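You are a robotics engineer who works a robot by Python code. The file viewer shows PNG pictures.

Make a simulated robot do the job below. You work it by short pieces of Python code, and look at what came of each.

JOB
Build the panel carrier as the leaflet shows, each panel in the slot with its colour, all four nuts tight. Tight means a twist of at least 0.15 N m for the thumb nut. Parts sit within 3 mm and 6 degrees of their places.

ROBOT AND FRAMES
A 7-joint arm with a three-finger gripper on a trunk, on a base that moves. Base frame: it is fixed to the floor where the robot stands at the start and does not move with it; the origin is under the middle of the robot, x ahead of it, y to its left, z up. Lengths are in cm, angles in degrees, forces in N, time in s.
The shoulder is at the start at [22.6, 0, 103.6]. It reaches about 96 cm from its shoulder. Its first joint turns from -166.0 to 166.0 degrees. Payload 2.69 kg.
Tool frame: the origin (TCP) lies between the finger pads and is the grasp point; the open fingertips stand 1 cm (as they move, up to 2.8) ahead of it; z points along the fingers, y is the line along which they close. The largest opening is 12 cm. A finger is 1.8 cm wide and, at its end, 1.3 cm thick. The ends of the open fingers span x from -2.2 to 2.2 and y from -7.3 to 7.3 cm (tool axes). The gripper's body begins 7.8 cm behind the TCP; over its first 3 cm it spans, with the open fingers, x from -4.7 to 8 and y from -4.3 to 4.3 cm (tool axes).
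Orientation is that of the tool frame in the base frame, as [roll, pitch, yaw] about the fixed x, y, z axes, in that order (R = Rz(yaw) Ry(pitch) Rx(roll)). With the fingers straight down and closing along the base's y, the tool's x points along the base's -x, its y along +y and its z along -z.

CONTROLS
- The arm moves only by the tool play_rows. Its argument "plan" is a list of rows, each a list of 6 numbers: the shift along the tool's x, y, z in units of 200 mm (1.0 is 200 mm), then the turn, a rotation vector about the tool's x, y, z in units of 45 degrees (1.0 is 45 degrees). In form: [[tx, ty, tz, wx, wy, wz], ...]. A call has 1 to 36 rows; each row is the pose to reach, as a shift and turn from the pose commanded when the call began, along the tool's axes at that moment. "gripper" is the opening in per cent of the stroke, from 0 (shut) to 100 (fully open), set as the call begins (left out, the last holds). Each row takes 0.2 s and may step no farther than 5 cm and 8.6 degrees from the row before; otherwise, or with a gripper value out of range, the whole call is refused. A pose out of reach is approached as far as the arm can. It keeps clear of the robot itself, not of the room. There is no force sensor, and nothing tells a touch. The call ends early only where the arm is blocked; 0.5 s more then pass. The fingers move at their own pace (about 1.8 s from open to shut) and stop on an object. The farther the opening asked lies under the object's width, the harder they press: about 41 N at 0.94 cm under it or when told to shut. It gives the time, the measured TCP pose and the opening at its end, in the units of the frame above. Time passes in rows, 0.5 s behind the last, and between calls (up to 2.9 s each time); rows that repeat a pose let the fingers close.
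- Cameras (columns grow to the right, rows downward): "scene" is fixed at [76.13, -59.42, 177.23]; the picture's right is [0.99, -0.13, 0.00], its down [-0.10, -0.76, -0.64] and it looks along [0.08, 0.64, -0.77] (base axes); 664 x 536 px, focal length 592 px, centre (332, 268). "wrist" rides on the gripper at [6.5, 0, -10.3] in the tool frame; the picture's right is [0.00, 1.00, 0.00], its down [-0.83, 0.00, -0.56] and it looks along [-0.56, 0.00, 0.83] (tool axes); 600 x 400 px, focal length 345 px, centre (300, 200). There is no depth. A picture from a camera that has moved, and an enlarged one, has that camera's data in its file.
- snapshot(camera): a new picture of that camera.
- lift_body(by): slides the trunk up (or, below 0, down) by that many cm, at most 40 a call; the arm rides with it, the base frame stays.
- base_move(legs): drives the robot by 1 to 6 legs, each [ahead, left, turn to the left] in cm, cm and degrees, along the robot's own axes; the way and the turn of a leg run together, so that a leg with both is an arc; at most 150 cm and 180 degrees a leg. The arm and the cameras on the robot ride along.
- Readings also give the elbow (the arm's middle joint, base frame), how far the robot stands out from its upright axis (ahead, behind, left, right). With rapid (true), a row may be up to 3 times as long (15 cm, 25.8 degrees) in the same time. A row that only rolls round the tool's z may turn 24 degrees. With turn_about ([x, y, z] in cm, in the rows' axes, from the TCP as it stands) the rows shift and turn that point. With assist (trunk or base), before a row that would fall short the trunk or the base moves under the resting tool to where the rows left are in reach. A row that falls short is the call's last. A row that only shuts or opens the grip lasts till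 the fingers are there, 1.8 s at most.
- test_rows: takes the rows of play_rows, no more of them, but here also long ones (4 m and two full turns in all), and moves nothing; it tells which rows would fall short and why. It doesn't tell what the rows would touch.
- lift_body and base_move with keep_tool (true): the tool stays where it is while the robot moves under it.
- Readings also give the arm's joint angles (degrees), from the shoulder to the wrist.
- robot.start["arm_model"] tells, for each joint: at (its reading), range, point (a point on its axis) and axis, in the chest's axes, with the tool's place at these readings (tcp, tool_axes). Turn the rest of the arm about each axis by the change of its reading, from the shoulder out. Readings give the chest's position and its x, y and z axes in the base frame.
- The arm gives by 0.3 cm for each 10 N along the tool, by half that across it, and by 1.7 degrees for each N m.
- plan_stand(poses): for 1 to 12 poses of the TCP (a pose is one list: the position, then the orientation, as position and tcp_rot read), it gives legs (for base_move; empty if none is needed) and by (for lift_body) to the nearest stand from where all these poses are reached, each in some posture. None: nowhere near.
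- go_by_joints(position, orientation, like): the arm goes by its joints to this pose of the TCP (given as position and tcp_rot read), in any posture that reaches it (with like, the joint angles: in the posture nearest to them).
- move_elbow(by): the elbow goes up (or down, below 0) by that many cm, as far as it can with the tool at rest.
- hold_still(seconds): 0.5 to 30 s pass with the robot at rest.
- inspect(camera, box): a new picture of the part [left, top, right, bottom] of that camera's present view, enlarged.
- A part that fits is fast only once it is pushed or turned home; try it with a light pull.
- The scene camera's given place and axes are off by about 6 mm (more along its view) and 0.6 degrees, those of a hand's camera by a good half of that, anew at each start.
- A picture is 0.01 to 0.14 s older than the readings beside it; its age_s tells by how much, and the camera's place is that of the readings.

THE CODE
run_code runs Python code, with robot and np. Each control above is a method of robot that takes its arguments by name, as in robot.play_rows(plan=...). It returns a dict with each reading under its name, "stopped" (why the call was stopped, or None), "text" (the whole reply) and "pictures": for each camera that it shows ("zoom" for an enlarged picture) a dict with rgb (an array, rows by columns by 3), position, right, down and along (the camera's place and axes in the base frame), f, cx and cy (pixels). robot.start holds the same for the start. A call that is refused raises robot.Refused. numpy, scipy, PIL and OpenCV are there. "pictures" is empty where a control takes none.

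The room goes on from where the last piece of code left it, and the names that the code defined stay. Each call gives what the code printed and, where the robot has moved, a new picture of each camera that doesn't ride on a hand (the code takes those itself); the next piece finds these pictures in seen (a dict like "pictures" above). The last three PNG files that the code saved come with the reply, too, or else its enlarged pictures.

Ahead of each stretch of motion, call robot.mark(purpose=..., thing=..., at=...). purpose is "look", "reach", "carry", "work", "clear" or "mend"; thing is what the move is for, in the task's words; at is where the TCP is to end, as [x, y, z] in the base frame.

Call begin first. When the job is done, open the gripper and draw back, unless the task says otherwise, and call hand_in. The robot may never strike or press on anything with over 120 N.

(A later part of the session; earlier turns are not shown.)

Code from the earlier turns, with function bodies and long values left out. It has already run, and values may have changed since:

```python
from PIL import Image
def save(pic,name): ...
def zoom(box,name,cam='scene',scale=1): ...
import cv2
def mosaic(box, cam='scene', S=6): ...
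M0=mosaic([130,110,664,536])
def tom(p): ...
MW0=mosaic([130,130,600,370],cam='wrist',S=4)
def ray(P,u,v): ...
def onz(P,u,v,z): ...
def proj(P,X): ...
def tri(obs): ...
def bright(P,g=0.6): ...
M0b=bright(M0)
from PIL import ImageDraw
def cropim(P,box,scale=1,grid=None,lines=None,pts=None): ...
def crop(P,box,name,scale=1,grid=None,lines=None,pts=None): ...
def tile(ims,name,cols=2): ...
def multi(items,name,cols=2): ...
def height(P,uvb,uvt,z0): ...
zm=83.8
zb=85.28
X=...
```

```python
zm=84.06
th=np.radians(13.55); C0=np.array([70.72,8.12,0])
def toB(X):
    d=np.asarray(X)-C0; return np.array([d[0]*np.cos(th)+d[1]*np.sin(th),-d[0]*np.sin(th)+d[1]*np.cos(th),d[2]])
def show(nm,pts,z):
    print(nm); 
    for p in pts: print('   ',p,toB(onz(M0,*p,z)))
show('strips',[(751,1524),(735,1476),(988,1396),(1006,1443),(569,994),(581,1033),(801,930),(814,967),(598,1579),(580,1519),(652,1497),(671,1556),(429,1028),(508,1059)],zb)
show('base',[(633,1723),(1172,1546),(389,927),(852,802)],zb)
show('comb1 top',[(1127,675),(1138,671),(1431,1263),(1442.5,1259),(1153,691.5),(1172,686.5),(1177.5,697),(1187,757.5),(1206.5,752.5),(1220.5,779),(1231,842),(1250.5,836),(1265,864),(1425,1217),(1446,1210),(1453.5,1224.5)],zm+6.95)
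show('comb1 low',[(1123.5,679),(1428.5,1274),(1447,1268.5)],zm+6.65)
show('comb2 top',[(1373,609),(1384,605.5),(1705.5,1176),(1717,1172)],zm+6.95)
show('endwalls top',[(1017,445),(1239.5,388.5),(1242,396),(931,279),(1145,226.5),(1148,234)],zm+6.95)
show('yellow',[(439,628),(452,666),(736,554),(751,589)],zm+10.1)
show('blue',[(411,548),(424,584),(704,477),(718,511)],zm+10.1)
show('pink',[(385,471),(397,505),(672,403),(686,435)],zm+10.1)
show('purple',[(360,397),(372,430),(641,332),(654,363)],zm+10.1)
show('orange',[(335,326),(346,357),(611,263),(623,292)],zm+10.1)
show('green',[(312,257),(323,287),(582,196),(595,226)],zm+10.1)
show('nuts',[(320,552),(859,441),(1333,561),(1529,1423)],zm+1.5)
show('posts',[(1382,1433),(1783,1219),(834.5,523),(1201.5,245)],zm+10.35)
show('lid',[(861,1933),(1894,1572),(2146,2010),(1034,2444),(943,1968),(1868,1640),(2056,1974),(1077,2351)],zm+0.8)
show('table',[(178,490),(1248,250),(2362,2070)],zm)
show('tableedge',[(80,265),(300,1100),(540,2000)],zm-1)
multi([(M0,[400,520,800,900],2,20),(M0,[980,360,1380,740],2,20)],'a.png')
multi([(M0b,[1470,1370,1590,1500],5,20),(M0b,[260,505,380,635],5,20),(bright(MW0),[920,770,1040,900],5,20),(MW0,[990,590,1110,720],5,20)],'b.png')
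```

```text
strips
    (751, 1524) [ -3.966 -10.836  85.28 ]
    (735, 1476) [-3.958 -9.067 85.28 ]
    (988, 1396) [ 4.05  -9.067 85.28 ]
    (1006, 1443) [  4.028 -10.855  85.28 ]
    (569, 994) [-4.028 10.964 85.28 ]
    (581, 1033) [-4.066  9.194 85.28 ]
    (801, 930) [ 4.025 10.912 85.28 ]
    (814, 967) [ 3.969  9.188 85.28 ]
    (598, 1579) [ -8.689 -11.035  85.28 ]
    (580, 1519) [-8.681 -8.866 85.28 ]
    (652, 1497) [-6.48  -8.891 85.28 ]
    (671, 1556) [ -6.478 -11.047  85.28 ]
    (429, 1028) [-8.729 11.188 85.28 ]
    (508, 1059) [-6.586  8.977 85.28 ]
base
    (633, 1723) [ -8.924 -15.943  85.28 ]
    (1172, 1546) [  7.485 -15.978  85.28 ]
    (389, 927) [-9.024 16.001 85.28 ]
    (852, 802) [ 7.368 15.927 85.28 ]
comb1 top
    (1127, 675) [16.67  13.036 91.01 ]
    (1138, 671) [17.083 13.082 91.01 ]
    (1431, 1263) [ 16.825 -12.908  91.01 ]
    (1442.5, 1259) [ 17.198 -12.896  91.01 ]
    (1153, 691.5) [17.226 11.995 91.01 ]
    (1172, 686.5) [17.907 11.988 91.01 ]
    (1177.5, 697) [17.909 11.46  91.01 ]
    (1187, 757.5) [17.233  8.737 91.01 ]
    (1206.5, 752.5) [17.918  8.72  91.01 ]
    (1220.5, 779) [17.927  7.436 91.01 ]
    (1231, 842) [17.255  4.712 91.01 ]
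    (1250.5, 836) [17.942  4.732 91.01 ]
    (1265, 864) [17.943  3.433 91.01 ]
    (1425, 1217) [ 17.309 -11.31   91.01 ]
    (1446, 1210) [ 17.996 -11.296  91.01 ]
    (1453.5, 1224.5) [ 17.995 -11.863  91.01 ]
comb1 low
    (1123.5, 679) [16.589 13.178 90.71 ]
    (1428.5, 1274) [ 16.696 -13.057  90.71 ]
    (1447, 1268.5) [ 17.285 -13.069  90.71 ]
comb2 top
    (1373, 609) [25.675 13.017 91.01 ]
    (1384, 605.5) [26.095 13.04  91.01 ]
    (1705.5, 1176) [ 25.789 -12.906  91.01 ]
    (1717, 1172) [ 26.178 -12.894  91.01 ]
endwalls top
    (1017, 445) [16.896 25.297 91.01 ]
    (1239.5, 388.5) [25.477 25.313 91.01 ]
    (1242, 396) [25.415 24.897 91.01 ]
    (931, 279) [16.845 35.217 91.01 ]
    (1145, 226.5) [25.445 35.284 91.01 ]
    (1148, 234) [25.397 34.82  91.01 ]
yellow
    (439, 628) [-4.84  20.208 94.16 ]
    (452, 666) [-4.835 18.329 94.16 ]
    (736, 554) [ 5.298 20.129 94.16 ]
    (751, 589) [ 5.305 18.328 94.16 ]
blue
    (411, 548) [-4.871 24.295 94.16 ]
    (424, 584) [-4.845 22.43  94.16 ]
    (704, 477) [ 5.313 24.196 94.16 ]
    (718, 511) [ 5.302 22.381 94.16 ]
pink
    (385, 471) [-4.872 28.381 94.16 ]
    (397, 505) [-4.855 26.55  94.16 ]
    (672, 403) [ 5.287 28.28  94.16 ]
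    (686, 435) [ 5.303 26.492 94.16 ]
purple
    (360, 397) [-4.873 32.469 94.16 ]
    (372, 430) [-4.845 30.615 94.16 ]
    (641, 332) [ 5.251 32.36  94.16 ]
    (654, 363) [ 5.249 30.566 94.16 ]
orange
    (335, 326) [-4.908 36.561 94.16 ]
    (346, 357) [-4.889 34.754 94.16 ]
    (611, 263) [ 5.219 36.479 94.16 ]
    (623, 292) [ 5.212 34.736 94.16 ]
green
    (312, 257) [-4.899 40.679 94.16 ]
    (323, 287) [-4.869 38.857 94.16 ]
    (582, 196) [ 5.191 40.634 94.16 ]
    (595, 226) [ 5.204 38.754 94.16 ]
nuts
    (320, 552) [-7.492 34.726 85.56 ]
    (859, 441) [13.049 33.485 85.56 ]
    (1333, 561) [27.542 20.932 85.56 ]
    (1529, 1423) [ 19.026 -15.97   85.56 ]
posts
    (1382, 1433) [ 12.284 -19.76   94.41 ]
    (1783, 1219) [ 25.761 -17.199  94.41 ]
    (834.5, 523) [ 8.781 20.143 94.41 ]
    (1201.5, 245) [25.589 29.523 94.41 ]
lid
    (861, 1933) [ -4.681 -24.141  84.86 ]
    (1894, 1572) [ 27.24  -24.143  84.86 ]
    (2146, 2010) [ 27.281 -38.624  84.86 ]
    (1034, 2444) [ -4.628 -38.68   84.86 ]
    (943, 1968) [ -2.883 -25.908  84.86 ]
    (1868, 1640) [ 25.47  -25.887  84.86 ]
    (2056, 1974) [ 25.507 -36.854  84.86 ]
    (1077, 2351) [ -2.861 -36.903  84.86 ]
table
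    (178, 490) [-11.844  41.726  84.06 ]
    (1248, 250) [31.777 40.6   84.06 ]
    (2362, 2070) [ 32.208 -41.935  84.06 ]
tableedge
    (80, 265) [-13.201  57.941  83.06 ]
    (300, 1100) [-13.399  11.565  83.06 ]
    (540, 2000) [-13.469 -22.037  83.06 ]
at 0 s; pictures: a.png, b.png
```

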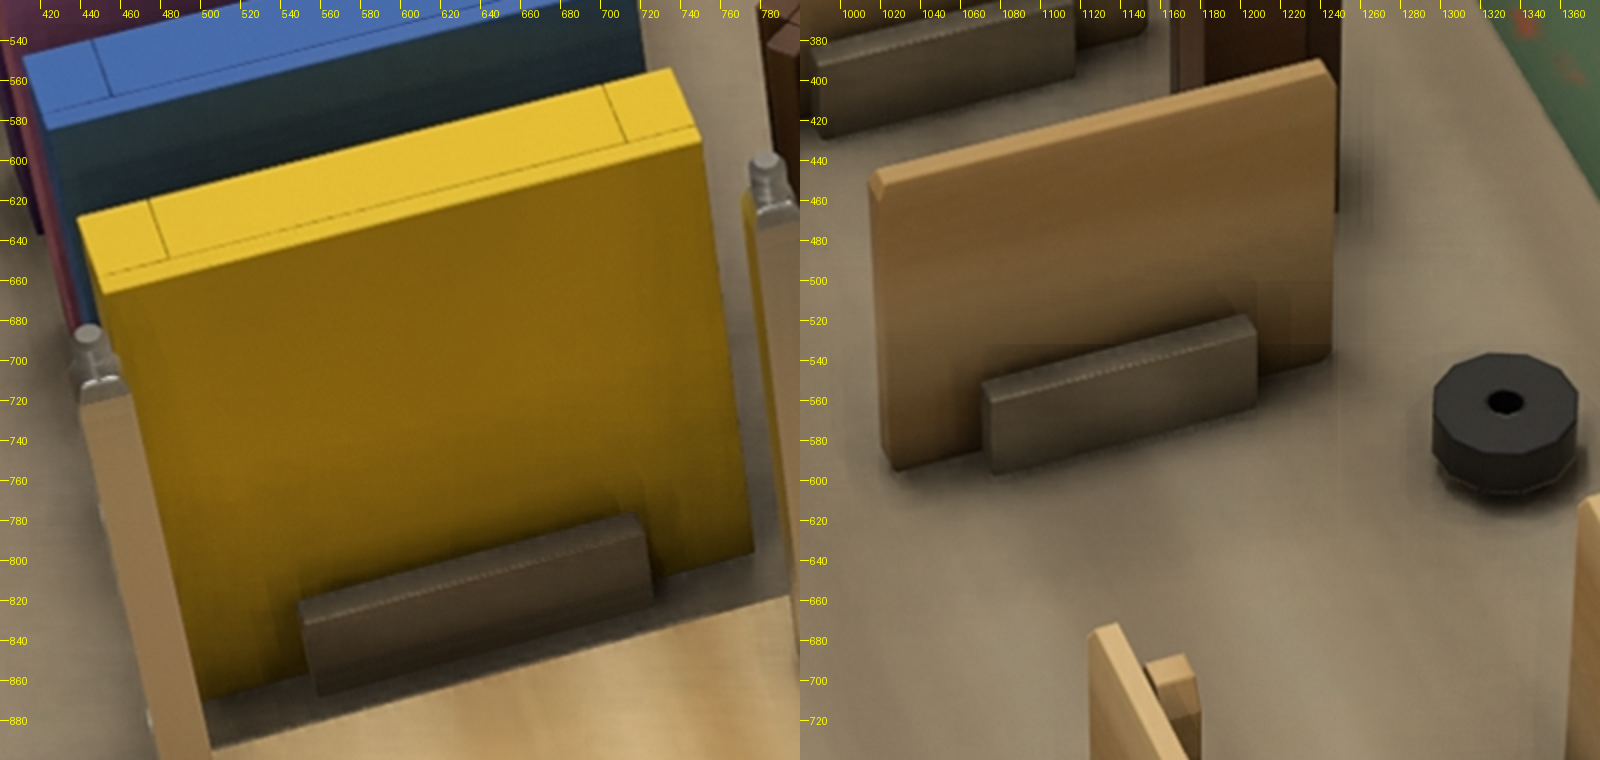

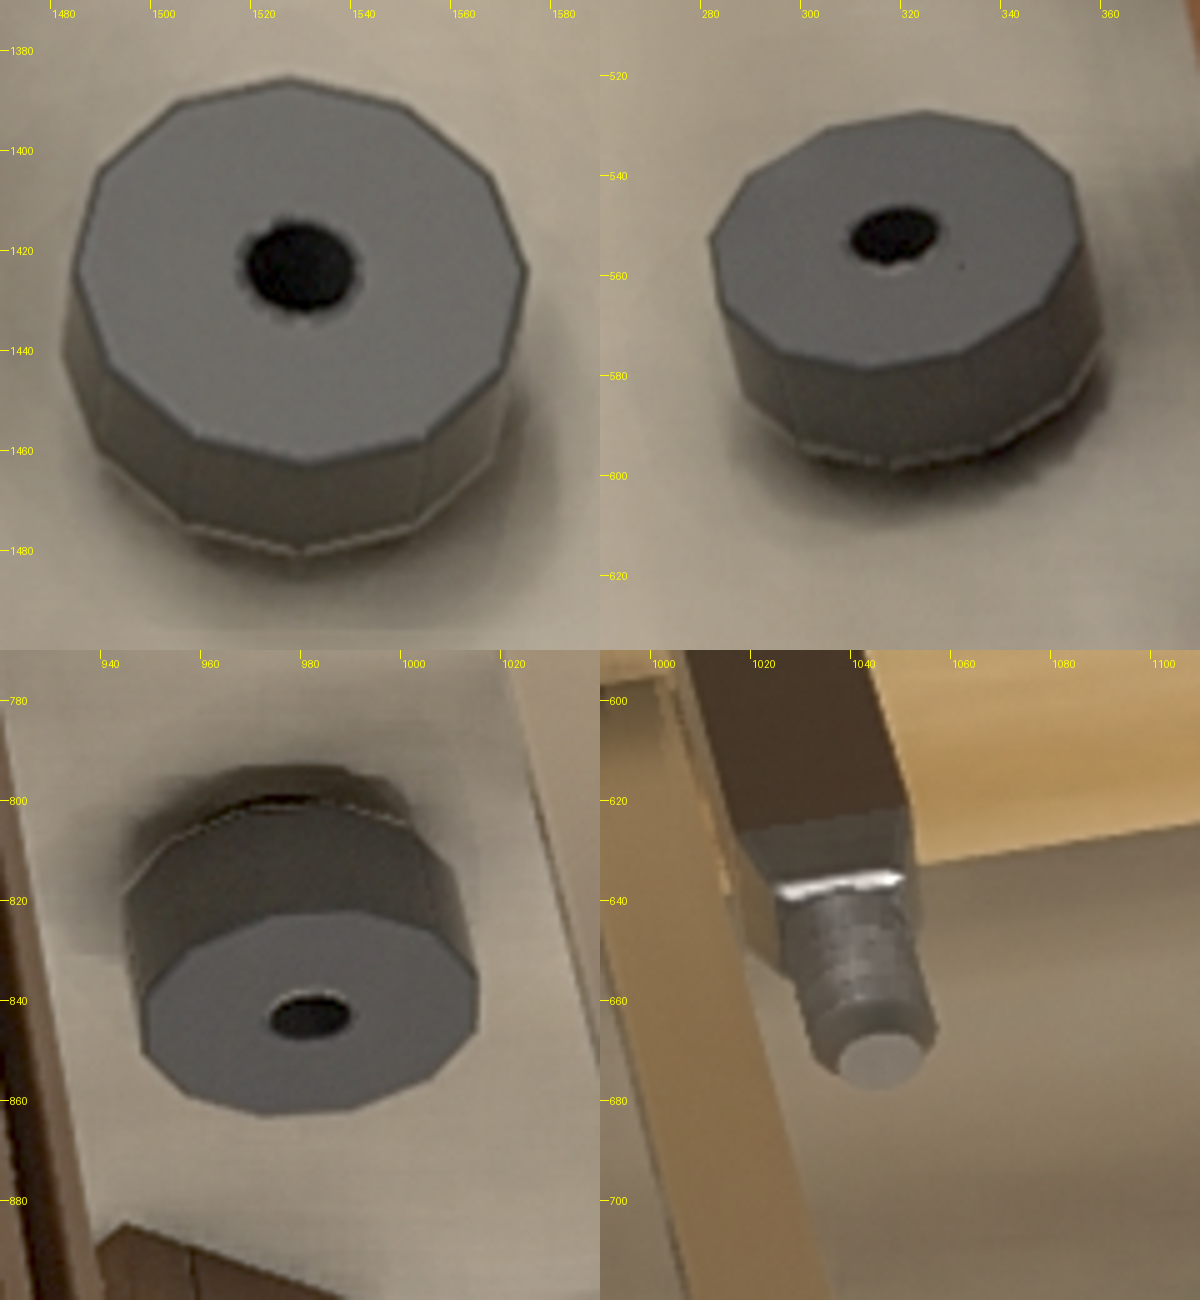

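```python
src=r'''
import numpy as np, cv2
from scipy.spatial.transform import Rotation as Rot
from scipy.optimize import least_squares
from scipy.ndimage import map_coordinates
from PIL import Image, ImageDraw
def T_(p=(0,0,0),R=None):
    T=np.eye(4);T[:3,3]=p
    if R is not None:T[:3,:3]=R
    return T
def Rz(a): 
    a=np.radians(a);c,s=np.cos(a),np.sin(a);return np.array([[c,-s,0],[s,c,0],[0,0,1.]])
def rv(v): return cv2.Rodrigues(np.radians(np.asarray(v,float)))[0]
def P6(v):  # x,y,z,tiltx,tilty,yaw
    return T_(v[:3],rv([v[3],v[4],0])@Rz(v[5]))
def toP6(T):
    z=T[:3,2];ax=np.cross([0,0,1.],z);s=np.linalg.norm(ax);a=np.degrees(np.arctan2(s,z[2]))
    t=ax/s*a if s>1e-9 else np.zeros(3)
    R=rv(t).T@T[:3,:3]
    return np.array([*T[:3,3],t[0],t[1],np.degrees(np.arctan2(R[1,0],R[0,0]))])
def D6(v): return T_(v[:3],rv(v[3:6]))
def toD6(T): return np.r_[T[:3,3],np.degrees(Rot.from_matrix(T[:3,:3]).as_rotvec())]
inv=np.linalg.inv
def ap(T,X): return np.asarray(X,float)@T[:3,:3].T+T[:3,3]
def camT(P):
    R=np.array([P['right'],P['down'],P['along']],float).T
    u,s,vt=np.linalg.svd(R);return T_(P['position'],u@vt)
def rect(x0,x1,y0,y1,z): return [(x0,y0,z),(x1,y0,z),(x1,y1,z),(x0,y1,z)]
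def ngon(n,r,z,cx=0,cy=0,a0=0): return [(cx+r*np.cos(a0+2*np.pi*i/n),cy+r*np.sin(a0+2*np.pi*i/n),z) for i in range(n)]
# a solid: dict(rings=[ring0..ringk] bottom to top, ccw from above, convex), skip=set of edge kinds
def solid(rings,skip=(),occ=True): return dict(rings=np.array(rings,float),skip=set(skip),decal=False,occ=occ)
def box(x0,x1,y0,y1,z0,z1,skip=(),occ=True): return solid([rect(x0,x1,y0,y1,z0),rect(x0,x1,y0,y1,z1)],skip,occ)
def decal(ring,up=1): return dict(rings=np.array([ring],float),skip=set(),decal=up,occ=False)
def verts(sol): return np.concatenate([s['rings'].reshape(-1,3) for s in sol])
def topo(sol):
    E=[];PL=[];off=0
    for si,s in enumerate(sol):
        R=s['rings'];k,n=R.shape[:2]
        if s['decal']:
            N=np.array([0,0,float(s['decal'])])
            for i in range(n):E.append((off+i,off+(i+1)%n,N,N,si))
            PL.append(None)
        else:
            SN=np.zeros((k-1,n,3));pl=[]
            for a in range(k-1):
                for i in range(n):
                    v=np.cross(R[a,(i+1)%n]-R[a,i],R[a+1,i]-R[a,i]);v/=np.linalg.norm(v);SN[a,i]=v;pl.append(np.r_[v,-v@R[a,i]])
            up=np.array([0,0,1.]);pl.append(np.r_[up,-R[-1,0,2]]);pl.append(np.r_[-up,R[0,0,2]])
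            PL.append(np.array(pl) if s['occ'] else None)
            for a in range(k):
                for i in range(n):
                    if ('r',a) in s['skip'] or ('r',a,i) in s['skip']: continue
                    E.append((off+a*n+i,off+a*n+(i+1)%n,SN[a-1,i] if a>0 else -up,SN[a,i] if a<k-1 else up,si))
            for a in range(k-1):
                for i in range(n):
                    if ('v',a) in s['skip'] or ('v',a,i) in s['skip']: continue
                    E.append((off+a*n+i,off+(a+1)*n+i,SN[a,i-1],SN[a,i],si))
        off+=k*n
    return E,PL
def occluded(X,c,pl,shr=0.02):
    # segment from X to c against convex planes
    a=X@pl[:,:3].T+pl[:,3]+shr; b=(c@pl[:,:3].T+pl[:,3]+shr)[None]
    den=a-b
    with np.errstate(divide='ignore',invalid='ignore'): t=a/den
    ent=np.where((a>0)&(b<=0),t,0.);ex=np.where((a<=0)&(b>0),t,1.)
    out=((a>0)&(b>0)).any(1)
    return (~out)&(ent.max(1)<ex.min(1))
def prj(K,Tc,X):
    Y=(X-Tc[:3,3])@Tc[:3,:3]
    return np.stack([K[1]+K[0]*Y[...,0]/Y[...,2],K[2]+K[0]*Y[...,1]/Y[...,2]],-1),Y[...,2]
def Kof(P): return (P['f'],P['cx'],P['cy'])
def samples(P,Tc,objs,step=8,only=None,mask=None,margin=3,shr=0.02):
    """objs: name->(T,solids). returns name->(i,j,t)"""
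    K=Kof(P);H,W=P['rgb'].shape[:2];tp={n:topo(o[1]) for n,o in objs.items()};res={}
    for n,(T,sol) in objs.items():
        if only is not None and n not in only: continue
        V=verts(sol);c=ap(inv(T),Tc[:3,3]);Vw=ap(T,V);q,z=prj(K,Tc,Vw)
        I=[];J=[];TT=[]
        for i,j,n1,n2,si in tp[n][0]:
            d=c-(V[i]+V[j])/2;d/=np.linalg.norm(d);f1,f2=n1@d,n2@d
            if max(f1,f2)<0.03 or min(z[i],z[j])<1: continue
            if min(f1,f2)>-0.0 and n1@n2>0.8 and not sol[si]['decal']: continue
            L=np.linalg.norm(q[i]-q[j]);m=int(min(L/step,60))
            if L<6: continue
            m=max(m,1);e=min(0.3,3.0/L)
            t=e+(1-2*e)*(np.arange(m)+0.5)/m
            I+=[i]*m;J+=[j]*m;TT+=list(t)
        if not I: continue
        I=np.array(I);J=np.array(J);TT=np.array(TT)
        X=Vw[I]*(1-TT[:,None])+Vw[J]*TT[:,None];u,z=prj(K,Tc,X)
        ok=(u[:,0]>margin)&(u[:,0]<W-margin)&(u[:,1]>margin)&(u[:,1]<H-margin)
        if mask is not None:
            ui=np.clip(u.astype(int),0,[W-1,H-1]);ok&=mask[ui[:,1],ui[:,0]]>0
        for n2,(T2,s2) in objs.items():
            if not ok.any(): break
            Ti=inv(T2);Xl=ap(Ti,X[ok]);cl=ap(Ti,Tc[:3,3]);o=np.zeros(len(Xl),bool)
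            for pl in tp[n2][1]:
                if pl is not None:o|=occluded(Xl,cl,pl,shr)
            ok[np.where(ok)[0][o]]=False
        if ok.any(): res[n]=(I[ok],J[ok],TT[ok])
    return res
def prep(P):
    if 'lin' not in P:
        a=P['rgb'].astype(np.float32)
        P['lin']=cv2.GaussianBlur((a/255.)**0.75*255,(0,0),0.7)
    return P['lin']
def search(P,u,tn,R,thr=2.0):
    im=prep(P);nr=np.stack([-tn[:,1],tn[:,0]],1)
    ds=0.5;s=np.arange(-R-1.5,R+1.51,ds);prof=0
    for o in(-2,-1,0,1,2):
        c=u[:,None]+nr[:,None]*s[None,:,None]+tn[:,None]*o-0.5
        prof=prof+cv2.remap(im,c[...,0].astype(np.float32),c[...,1].astype(np.float32),cv2.INTER_CUBIC,borderMode=cv2.BORDER_REPLICATE)/5
    g=np.linalg.norm(prof[:,2:]-prof[:,:-2],axis=2)/(2*ds);s=s[1:-1]
    pk=np.zeros_like(g,bool);pk[:,1:-1]=(g[:,1:-1]>=g[:,:-2])&(g[:,1:-1]>=g[:,2:])
    sc=np.where(pk,np.minimum(g,25)**0.6*np.exp(-0.5*(s/(0.7*R))**2),0)
    k=np.clip(sc.argmax(1),1,len(s)-2);r=np.arange(len(u))
    a,b,c=g[r,k-1],g[r,k],g[r,k+1];d=np.clip(0.5*(a-c)/np.minimum(a-2*b+c,-1e-6),-1,1)
    return u+nr*(s[k]+d*ds)[:,None],nr,(b>thr)&(sc.max(1)>0),b
class Fit:
    """par: dict name->array. views: list of dict(P, cam=f(par)->T, objs=f(par)->{name:(T,solids)}, use=[names], mask, w)"""
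    def __init__(s,par,views,free,prior=None):
        s.par={k:np.array(v,float) for k,v in par.items()};s.views=views
        s.free=[(k,np.array(list(i)) if i is not None else np.arange(np.size(s.par[k]))) for k,i in free.items()];s.prior=prior
    def get(s): return np.concatenate([s.par[k][i] for k,i in s.free])
    def put(s,x):
        o=0
        for k,i in s.free:s.par[k][i]=x[o:o+len(i)];o+=len(i)
    def measure(s,R,step=8,thr=2.0):
        s.M=[]
        for v in s.views:
            P=v['P'];Tc=v['cam'](s.par);ob=v['objs'](s.par);m={}
            for n,(I,J,t) in samples(P,Tc,ob,step,v.get('use'),v.get('mask')).items():
                V=ap(ob[n][0],verts(ob[n][1]));u,_=prj(Kof(P),Tc,V[I]*(1-t[:,None])+V[J]*t[:,None])
                tn=prj(Kof(P),Tc,V[J])[0]-prj(Kof(P),Tc,V[I])[0];tn/=np.linalg.norm(tn,axis=1)[:,None]
                q,nr,ok,g=search(P,u,tn,R*v.get('Rs',1),thr)
                if ok.any(): m[n]=(I[ok],J[ok],t[ok],q[ok],nr[ok],np.minimum(g[ok]/8,1)**0.5)
            s.M.append(m)
    def resid(s,split=False):
        out=[];d={}
        for vi,(v,m) in enumerate(zip(s.views,s.M)):
            Tc=v['cam'](s.par);ob=v['objs'](s.par)
            for n,(I,J,t,q,nr,w) in m.items():
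                V=ap(ob[n][0],verts(ob[n][1]));u,_=prj(Kof(v['P']),Tc,V[I]*(1-t[:,None])+V[J]*t[:,None])
                r=((u-q)*nr).sum(1);d[vi,n]=r;out.append(r*w)
        return d if split else np.concatenate(out)
    def run(s,Rs=(8,5,3,2),step=8,thr=2.0,wt=0.4,nfev=8):
        for R in Rs:
            s.measure(R,step,thr);c=max(0.6,R/4)
            vw=np.concatenate([np.full(len(a[0]),v.get('w',1.)) for v,m in zip(s.views,s.M) for a in m.values()])
            def f(x):
                s.put(x);r=s.resid();r=np.sign(r)*c*np.sqrt(np.log1p((r/c)**2))*wt*vw
                return np.r_[r,s.prior(s.par)] if s.prior else r
            x0=s.get()
            so=least_squares(lambda d:f(x0+d-1),np.ones_like(x0),max_nfev=nfev,diff_step=1e-4,x_scale='jac',method='lm' if False else 'trf');s.put(x0+so.x-1)
        s.J=so.jac
        try:
            sd=np.sqrt(np.diag(inv(s.J.T@s.J)));o=0;s.sd={}
            for k,i in s.free:s.sd[k]=sd[o:o+len(i)];o+=len(i)
        except Exception:s.sd={}
        return s
    def report(s):
        for k,i in s.free:print(k,s.par[k],'sd',s.sd.get(k))
        print({k:(len(r),round(float(np.median(np.abs(r))),2)) for k,r in s.resid(True).items()})
    def draw(s,vi,box=None,scale=1,gam=0.75,meas=False):
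        v=s.views[vi];return overlay(v['P'],v['cam'](s.par),v['objs'](s.par),box,scale,gam,v.get('use'),v.get('mask'),np.concatenate([a[3] for a in s.M[vi].values()]) if meas else None)
def overlay(P,Tc,objs,box=None,scale=1,gam=0.75,use=None,mask=None,pts=None,step=5):
    H,W=P['rgb'].shape[:2];l,t,r,b=[int(x) for x in(box or(0,0,W,H))]
    im=Image.fromarray((255*(P['rgb']/255.)**gam).astype(np.uint8)).crop((l,t,r,b));im=im.resize((int(im.width*scale),int(im.height*scale)),Image.BICUBIC);d=ImageDraw.Draw(im)
    for n,(I,J,tt) in samples(P,Tc,objs,step/scale,use,mask).items():
        V=ap(objs[n][0],verts(objs[n][1]));u,_=prj(Kof(P),Tc,V[I]*(1-tt[:,None])+V[J]*tt[:,None]);u=(u-[l,t])*scale
        for x,y in u:d.rectangle([x-0.5,y-0.5,x+0.5,y+0.5],fill=(0,255,255))
    if pts is not None:
        for x,y in (pts-[l,t])*scale:d.point([x,y],fill=(255,0,0))
    return im
# ---------- parts
def m_base(s):
    ru,rv_,rh,H,u0,u1,hv,th,pit,sw,sl,pu0,pu1,pw,Ht=s
    o=[box(u0,u1,-hv,hv,-th,0,skip=[('r',0)])]
    for a in(-1,1):
        for b in(-1,1):
            x,y=a*ru,b*rv_
            o.append(solid([rect(x-rh,x+rh,y-rh,y+rh,0),rect(x-rh,x+rh,y-rh,y+rh,H),rect(x-.3,x+.3,y-.3,y+.3,H+.3)],skip=[('r',2),('v',1)]))
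            o.append(solid([ngon(8,.3,H+.3,x,y),ngon(8,.3,Ht-.15,x,y),ngon(8,.2,Ht,x,y)],skip=[('r',0),('r',1),('v',1)]))
    for k in range(6):
        y=(k-2.5)*pit;o.append(decal(rect(-sl,sl,y-sw,y+sw,0.02)));o.append(decal(rect(pu0,pu1,y-pw,y+pw,0.02)))
    return o
def m_post(s):  # origin at bottom centre of bore, grooves toward +x and +y
    a,h,g,e,H=s
    o=[box(-a,a,-a,a,0,H,skip=[('r',1,1),('r',1,2),('v',0,1),('v',0,3),('v',0,2)]),decal(rect(-h,h,-h,h,H))]
    o+=[box(a,e,g,a,0,H,skip=[('r',1,3),('v',0,0),('v',0,3)]),box(a,e,-a,-g,0,H,skip=[('r',1,3),('v',0,0),('v',0,3)]),box(g,a,a,e,0,H,skip=[('r',1,0),('v',0,0),('v',0,1)]),box(-a,-g,a,e,0,H,skip=[('r',1,0),('v',0,0),('v',0,1)])]
    return o
def slab(t,L,H,ct,cl,cz):
    return solid([rect(-t+ct,t-ct,-L+cl,L-cl,0),rect(-t,t,-L,L,cz),rect(-t,t,-L,L,H-cz),rect(-t+ct,t-ct,-L+cl,L-cl,H)])
def m_comb(s): # along y, teeth toward +x, origin bottom centre of plate
    t,L,H,ct,cl,cz,te,tw,tt,tz,pit,ye=s;o=[slab(t,L,H,ct,cl,cz)]
    for k in range(7):
        y=(k-3)*pit;y0,y1,a0,a1=y-tw,y+tw,y-tt,y+tt
        if k==0:y0=-ye;a0=y0+tw-tt
        if k==6:y1=ye;a1=y1-tw+tt
        o.append(solid([rect(t,te,y0,y1,tz),rect(t,te,y0,y1,H-tz),rect(t,te,a0,a1,H)],skip=[('r',0),('r',1,3),('r',2,3),('v',0,0),('v',0,3),('v',1,0),('v',1,3)]))
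    return o
def m_end(s):
    t,L,H,ct,cl,cz=s;return [slab(t,L,H,ct,cl,cz)]
def m_panel(s): # wide along x, thin along y
    w,t,H=s;return [box(-w,w,-t,t,0,H)]
def m_lid(s): # long along y
    w,L,th,ru,rv_,h,hw,hl,z0,z1=s
    o=[box(-w,w,-L,L,0,th)]
    for a in(-1,1):
        for b in(-1,1):o.append(decal(rect(a*ru-h,a*ru+h,b*rv_-h,b*rv_+h,th)))
    al=[('r',0),('r',1),('v',0)]
    o.append(box(-hw,hw,-hl,hl,z0,z1,skip=al))
    for b in(-1,1):o.append(box(-hw,hw,b*(hl-1.2)-.9,b*(hl-1.2)+.9,th,z0,skip=al))
    return o
def m_nut(s):
    r,z0,z1,rh=s
    return [solid([ngon(12,r,z0),ngon(12,r,z1)]),decal(ngon(10,rh,z1))]
'''
open('vis.py','w').write(src)
import importlib,sys
sys.path.insert(0,'.')
import vis; importlib.reload(vis)
from vis import *
TB0=T_([C0[0],C0[1],0],Rz(13.55))
def wB(u,v,z,yaw): 
    p=ap(TB0,[u,v,z]); return [p[0],p[1],p[2],0,0,yaw+13.55]
par=dict(
 s_base=[5.5,14.2,0.4,11.0,-8.95,7.42,15.96,1.2,4.0,0.9,4.0,-8.7,-6.5,1.1,12.0],
 s_post=[0.97,0.475,0.42,1.65,10.35],
 s_comb=[0.3,13.12,6.95,0.1,0.15,0.3,1.0,0.95,0.65,0.5,4.0,12.2],
 s_end=[0.3,4.45,6.95,0.1,0.15,0.3],
 s_panel=[5.07,0.92,10.1],
 s_lid=[7.26,15.96,0.8,5.5,14.2,0.5,0.9,6.8,3.2,4.4],
 s_nut=[1.4,0.4,1.5,0.35],
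 base=wB(0,0,zb,0),
 postA=[*ap(TB0,[12.284,-19.76,zm]),0,0,31.8],
 postB=[*ap(TB0,[25.761,-17.199,zm]),0,0,0],
 postC=[*ap(TB0,[8.781,20.143,zm]),0,0,0],
 postD=[*ap(TB0,[25.589,29.523,zm]),0,0,0],
 comb1=wB(16.94,0.07,zm,0.3),comb2=wB(25.93,0.06,zm,0.2),
 end1=wB(21.15,25.1,zm,90),end2=wB(21.13,35.03,zm,90),
 lid=wB(11.3,-31.39,zm,90),
 cs=np.zeros(6),cw=np.zeros(6))
cols=['yellow','blue','pink','purple','orange','green']
for c,(u,v) in zip(cols,[(0.23,19.25),(0.22,23.33),(0.22,27.43),(0.2,31.5),(0.16,35.63),(0.16,39.73)]): par[c]=wB(u,v,zm,0)
for i,(u,v) in enumerate([(-7.492,34.726),(13.049,33.485),(27.542,20.932),(19.026,-15.97)]): par['nut%d'%(i+1)]=wB(u,v,zm,0)
def ang(p,q,z): 
    d=onz(M0,*q,z)-onz(M0,*p,z); return np.degrees(np.arctan2(d[1],d[0]))
zt=zm+10.35
par['postA'][5]=ang((1379,1476.5),(1450.5,1424),zt)
par['postB'][5]=ang((1759,1184),(1734,1255),zt)
par['postC'][5]=ang((874.5,516.5),(811,490),zt)
par['postD'][5]=ang((1182,266),(1252.5,255),zt)
print([par['post'+k][5] for k in 'ABCD'])
for i,(a,b) in enumerate([((320,552),(282,553)),((859,441),(824,441)),((1333,561),(1297,555)),((1529,1423),(1575,1424))]): par['nut%d'%(i+1)][5]=ang(a,b,zm+1.5)%30
def kind(n):
    for k in('base','post','comb','end','lid','nut'):
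        if n.startswith(k): return k
    return 'panel'
MF=dict(base=m_base,post=m_post,comb=m_comb,end=m_end,lid=m_lid,nut=m_nut,panel=m_panel)
_cache={}
def shape(k,s):
    key=(k,tuple(np.round(s,9)))
    if key not in _cache:
        if len(_cache)>3000:_cache.clear()
        _cache[key]=MF[k](s)
    return _cache[key]
ALL=['base','postA','postB','postC','postD','comb1','comb2','end1','end2','lid']+cols+['nut1','nut2','nut3','nut4']
def world(p,names=ALL): return {n:(P6(p[n]),shape(kind(n),p['s_'+kind(n)])) for n in names}
im=overlay(M0,camT(M0),world(par))
im.crop((150,150,1450,1100)).save('a.png');im.crop((350,900,1950,2000)).save('b.png')
```

```text
[np.float64(32.50817163249772), np.float64(-118.20470188737215), np.float64(142.46431095119883), np.float64(6.456025362521678)]
at 0 s; pictures: a.png, b.png
```

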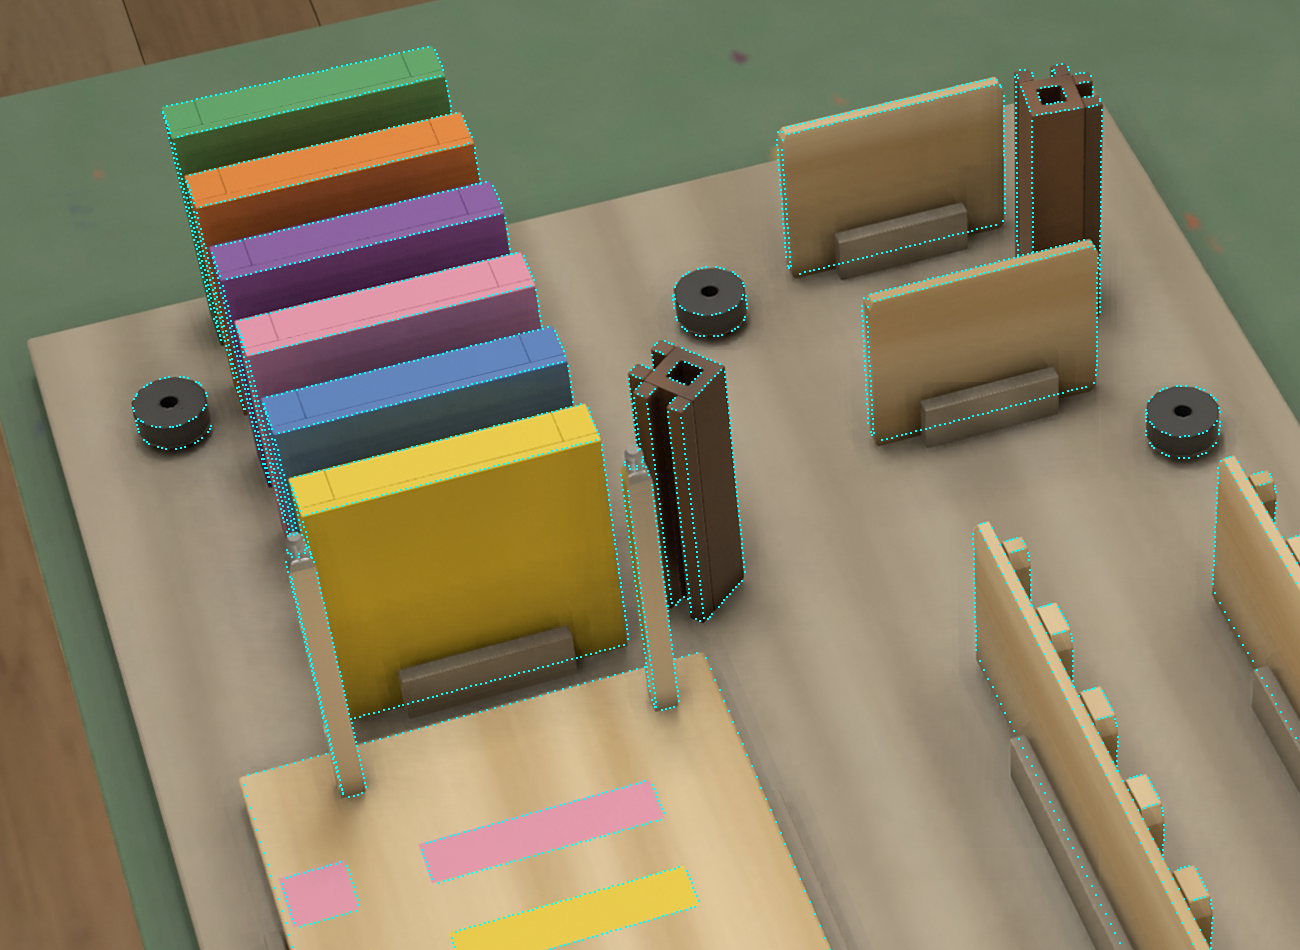

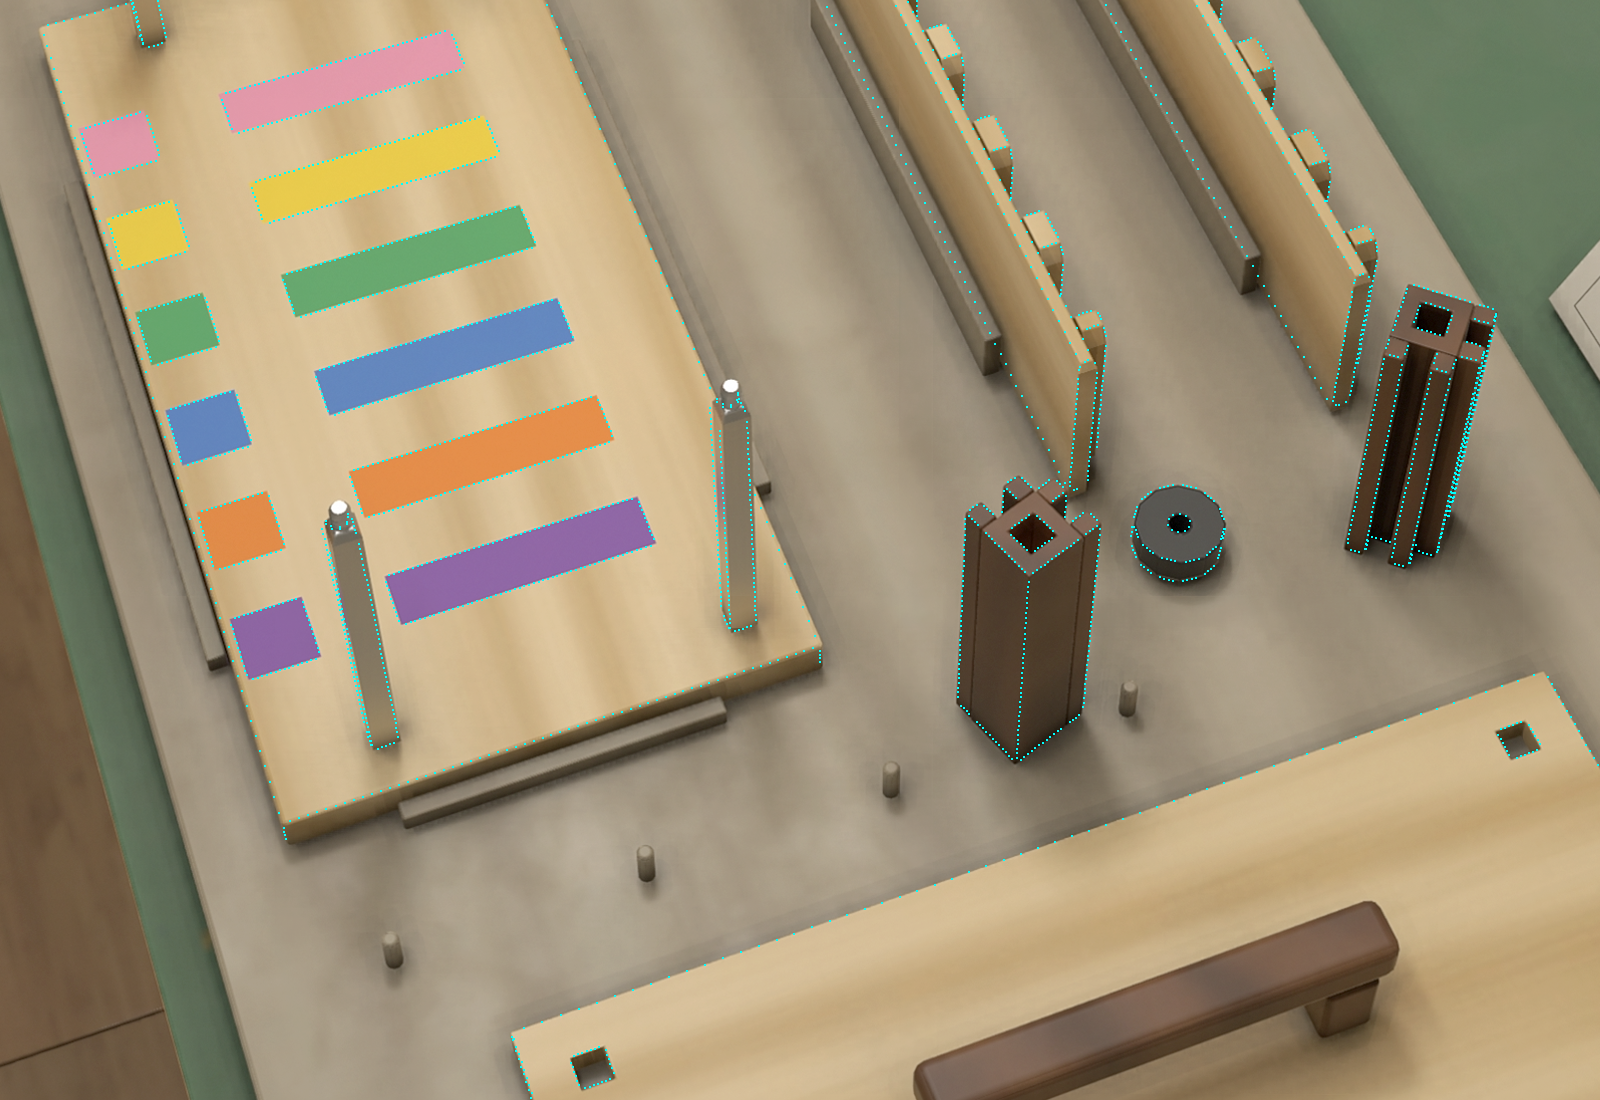

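```python
import time
racks=[box(16.0,16.55,-8.0,8.0,zm,zm+2.0,skip=[('r',0),('r',1),('v',0)]),box(25.0,25.55,-8.0,8.0,zm,zm+2.0,skip=[('r',0),('r',1),('v',0)]),
       box(18.5,23.8,24.1,24.7,zm,zm+2.0,skip=[('r',0),('r',1),('v',0)]),box(18.5,23.8,34.0,34.6,zm,zm+2.0,skip=[('r',0),('r',1),('v',0)]),
       box(-2.9,3.3,17.6,18.2,zm,zm+2.0,skip=[('r',0),('r',1),('v',0)])]
mw=np.ones(MW0['rgb'].shape[:2],np.uint8)
cv2.fillPoly(mw,[np.array([(1340,0),(1340,195),(1300,198),(1255,360),(1500,730),(1560,730),(1530,810),(1420,900),(0,908),(0,960),(1880,960),(1880,0)])],0)
par['zm']=np.array([zm])
def world_plane(p,names=ALL):
    o={}
    for n in names:
        v=np.array(p[n],float); v[2]=p['zm'][0]+(p['s_base'][7] if n=='base' else 0)
        o[n]=(P6(v),shape(kind(n),p['s_'+kind(n)]))
    o['racks']=(TB0,racks)
    return o
Ts0=camT(M0);Tw0=camT(MW0)
views=[dict(P=M0,cam=lambda p:Ts0@D6(p['cs']),objs=world_plane,use=ALL),dict(P=MW0,cam=lambda p:Tw0@D6(p['cw']),objs=world_plane,use=['base','lid','postA','nut4'],mask=mw)]
free={n:[0,1,5] for n in ALL}
free.update(cs=None,cw=None,zm=None,s_base=[0,1,2,3,4,5,6,9,10,11,12,13,14],s_post=None,s_comb=[0,1,2,3,4,6,7,8,11],s_end=[0,1,2,3,4],s_panel=None,s_lid=[0,1,2,3,4,5],s_nut=[0,1,2,3])
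p0={k:np.array(v,float) for k,v in par.items()}
def prior(p):
    return np.r_[p['cs']/[.35,.35,.6,.35,.35,.35],p['cw']/[.22,.22,.3,.22,.22,.22],np.concatenate([(p[k]-p0[k])/0.15 for k in p0 if k.startswith('s_')])]
t=time.time()
F=Fit(par,views,free,prior).run(Rs=(5,3,2),step=10,nfev=5)
print(time.time()-t);F.report()
F.draw(1,(100,150,1700,960)).save('a.png')
```

```text
14.543036699295044
base [71.736  8.531 85.28   0.     0.    13.038] sd [0.229 0.208 0.172]
postA [88.074 -7.897 84.06   0.     0.    30.92 ] sd [0.216 0.228 0.53 ]
postB [ 100.643   -2.449   84.06     0.       0.    -118.64 ] sd [0.226 0.249 0.524]
postC [ 75.742  30.169  84.06    0.      0.    142.992] sd [0.268 0.223 0.716]
postD [90.108 43.193 84.06   0.     0.     6.795] sd [0.295 0.251 0.708]
comb1 [88.219 12.417 84.06   0.     0.    13.071] sd [0.239 0.231 0.178]
comb2 [97.001 14.446 84.06   0.     0.    13.036] sd [0.245 0.245 0.179]
end1 [ 86.791  37.661  84.06    0.      0.    103.101] sd [0.284 0.238 0.46 ]
end2 [ 84.521  47.394  84.06    0.      0.    102.984] sd [0.304 0.241 0.514]
lid [ 89.767 -19.488  84.06    0.      0.    103.028] sd [0.212 0.231 0.175]
yellow [67.63  27.224 84.06   0.     0.    13.015] sd [0.26  0.211 0.331]
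blue [66.714 31.213 84.06   0.     0.    13.067] sd [0.268 0.214 0.364]
pink [65.788 35.201 84.06   0.     0.    13.094] sd [0.276 0.215 0.376]
purple [64.862 39.188 84.06   0.     0.    13.117] sd [0.284 0.217 0.389]
orange [63.938 43.17  84.06   0.     0.    13.106] sd [0.293 0.219 0.398]
green [63.024 47.153 84.06   0.     0.    13.082] sd [0.302 0.221 0.405]
nut1 [56.683 40.727 84.06   0.     0.    22.049] sd [ 0.289  0.218 10.48 ]
nut2 [77.037 44.201 84.06   0.     0.    15.769] sd [ 0.3    0.233 15.686]
nut3 [93.956 35.267 84.06   0.     0.     3.921] sd [ 0.284  0.251 11.081]
nut4 [93.887 -2.705 84.06   0.     0.    21.345] sd [0.225 0.238 7.095]
cs [-0.33   0.083  0.438  0.14   0.674  0.347] sd [0.222 0.24  0.258 0.088 0.115 0.135]
cw [ 0.005  0.338  0.277 -0.237  0.323  0.067] sd [0.198 0.193 0.25  0.091 0.107 0.145]
zm [83.907] sd [0.255]
s_base [ 5.499 14.197  0.418 10.966 -9.032  7.455 16.004  1.2    4.     0.894  3.995 -8.703 -6.509  1.095 12.007] sd [0.009 0.013 0.004 0.123 0.017 0.016 0.017 0.005 0.012 0.018 0.016 0.009 0.052]
s_post [ 1.008  0.453  0.373  1.649 10.251] sd [0.01  0.024 0.013 0.013 0.048]
s_comb [ 0.3   13.128  6.891  0.089  0.121  0.3    0.991  0.947  0.653  0.5    4.    12.215] sd [0.012 0.03  0.039 0.013 0.053 0.016 0.043 0.017 0.043]
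s_end [ 0.163  4.472  7.01  -0.06   0.169  0.3  ] sd [0.076 0.029 0.051 0.077 0.061]
s_panel [ 5.067  0.958 10.107] sd [0.009 0.007 0.046]
s_lid [ 7.292 15.997  0.667  5.501 14.206  0.499  0.9    6.8    3.2    4.4  ] sd [0.01  0.027 0.026 0.015 0.027 0.01 ]
s_nut [1.384 0.321 1.37  0.345] sd [0.014 0.059 0.056 0.028]
{(0, 'base'): (996, 0.13), (0, 'postA'): (122, 0.5), (0, 'postB'): (206, 0.56), (0, 'postC'): (134, 0.23), (0, 'postD'): (84, 0.15), (0, 'comb1'): (266, 0.15), (0, 'comb2'): (293, 0.15), (0, 'end1'): (95, 0.11), (0, 'end2'): (96, 0.14), (0, 'lid'): (387, 0.18), (0, 'yellow'): (107, 0.06), (0, 'blue'): (93, 0.08), (0, 'pink'): (108, 0.11), (0, 'purple'): (111, 0.11), (0, 'orange'): (110, 0.11), (0, 'green'): (108, 0.07), (0, 'nut1'): (22, 0.18), (0, 'nut2'): (19, 0.12), (0, 'nut3'): (21, 0.13), (0, 'nut4'): (46, 0.15), (1, 'base'): (442, 0.16), (1, 'postA'): (110, 0.27), (1, 'lid'): (242, 0.23), (1, 'nut4'): (22, 0.64)}
at 0 s; pictures: a.png
```

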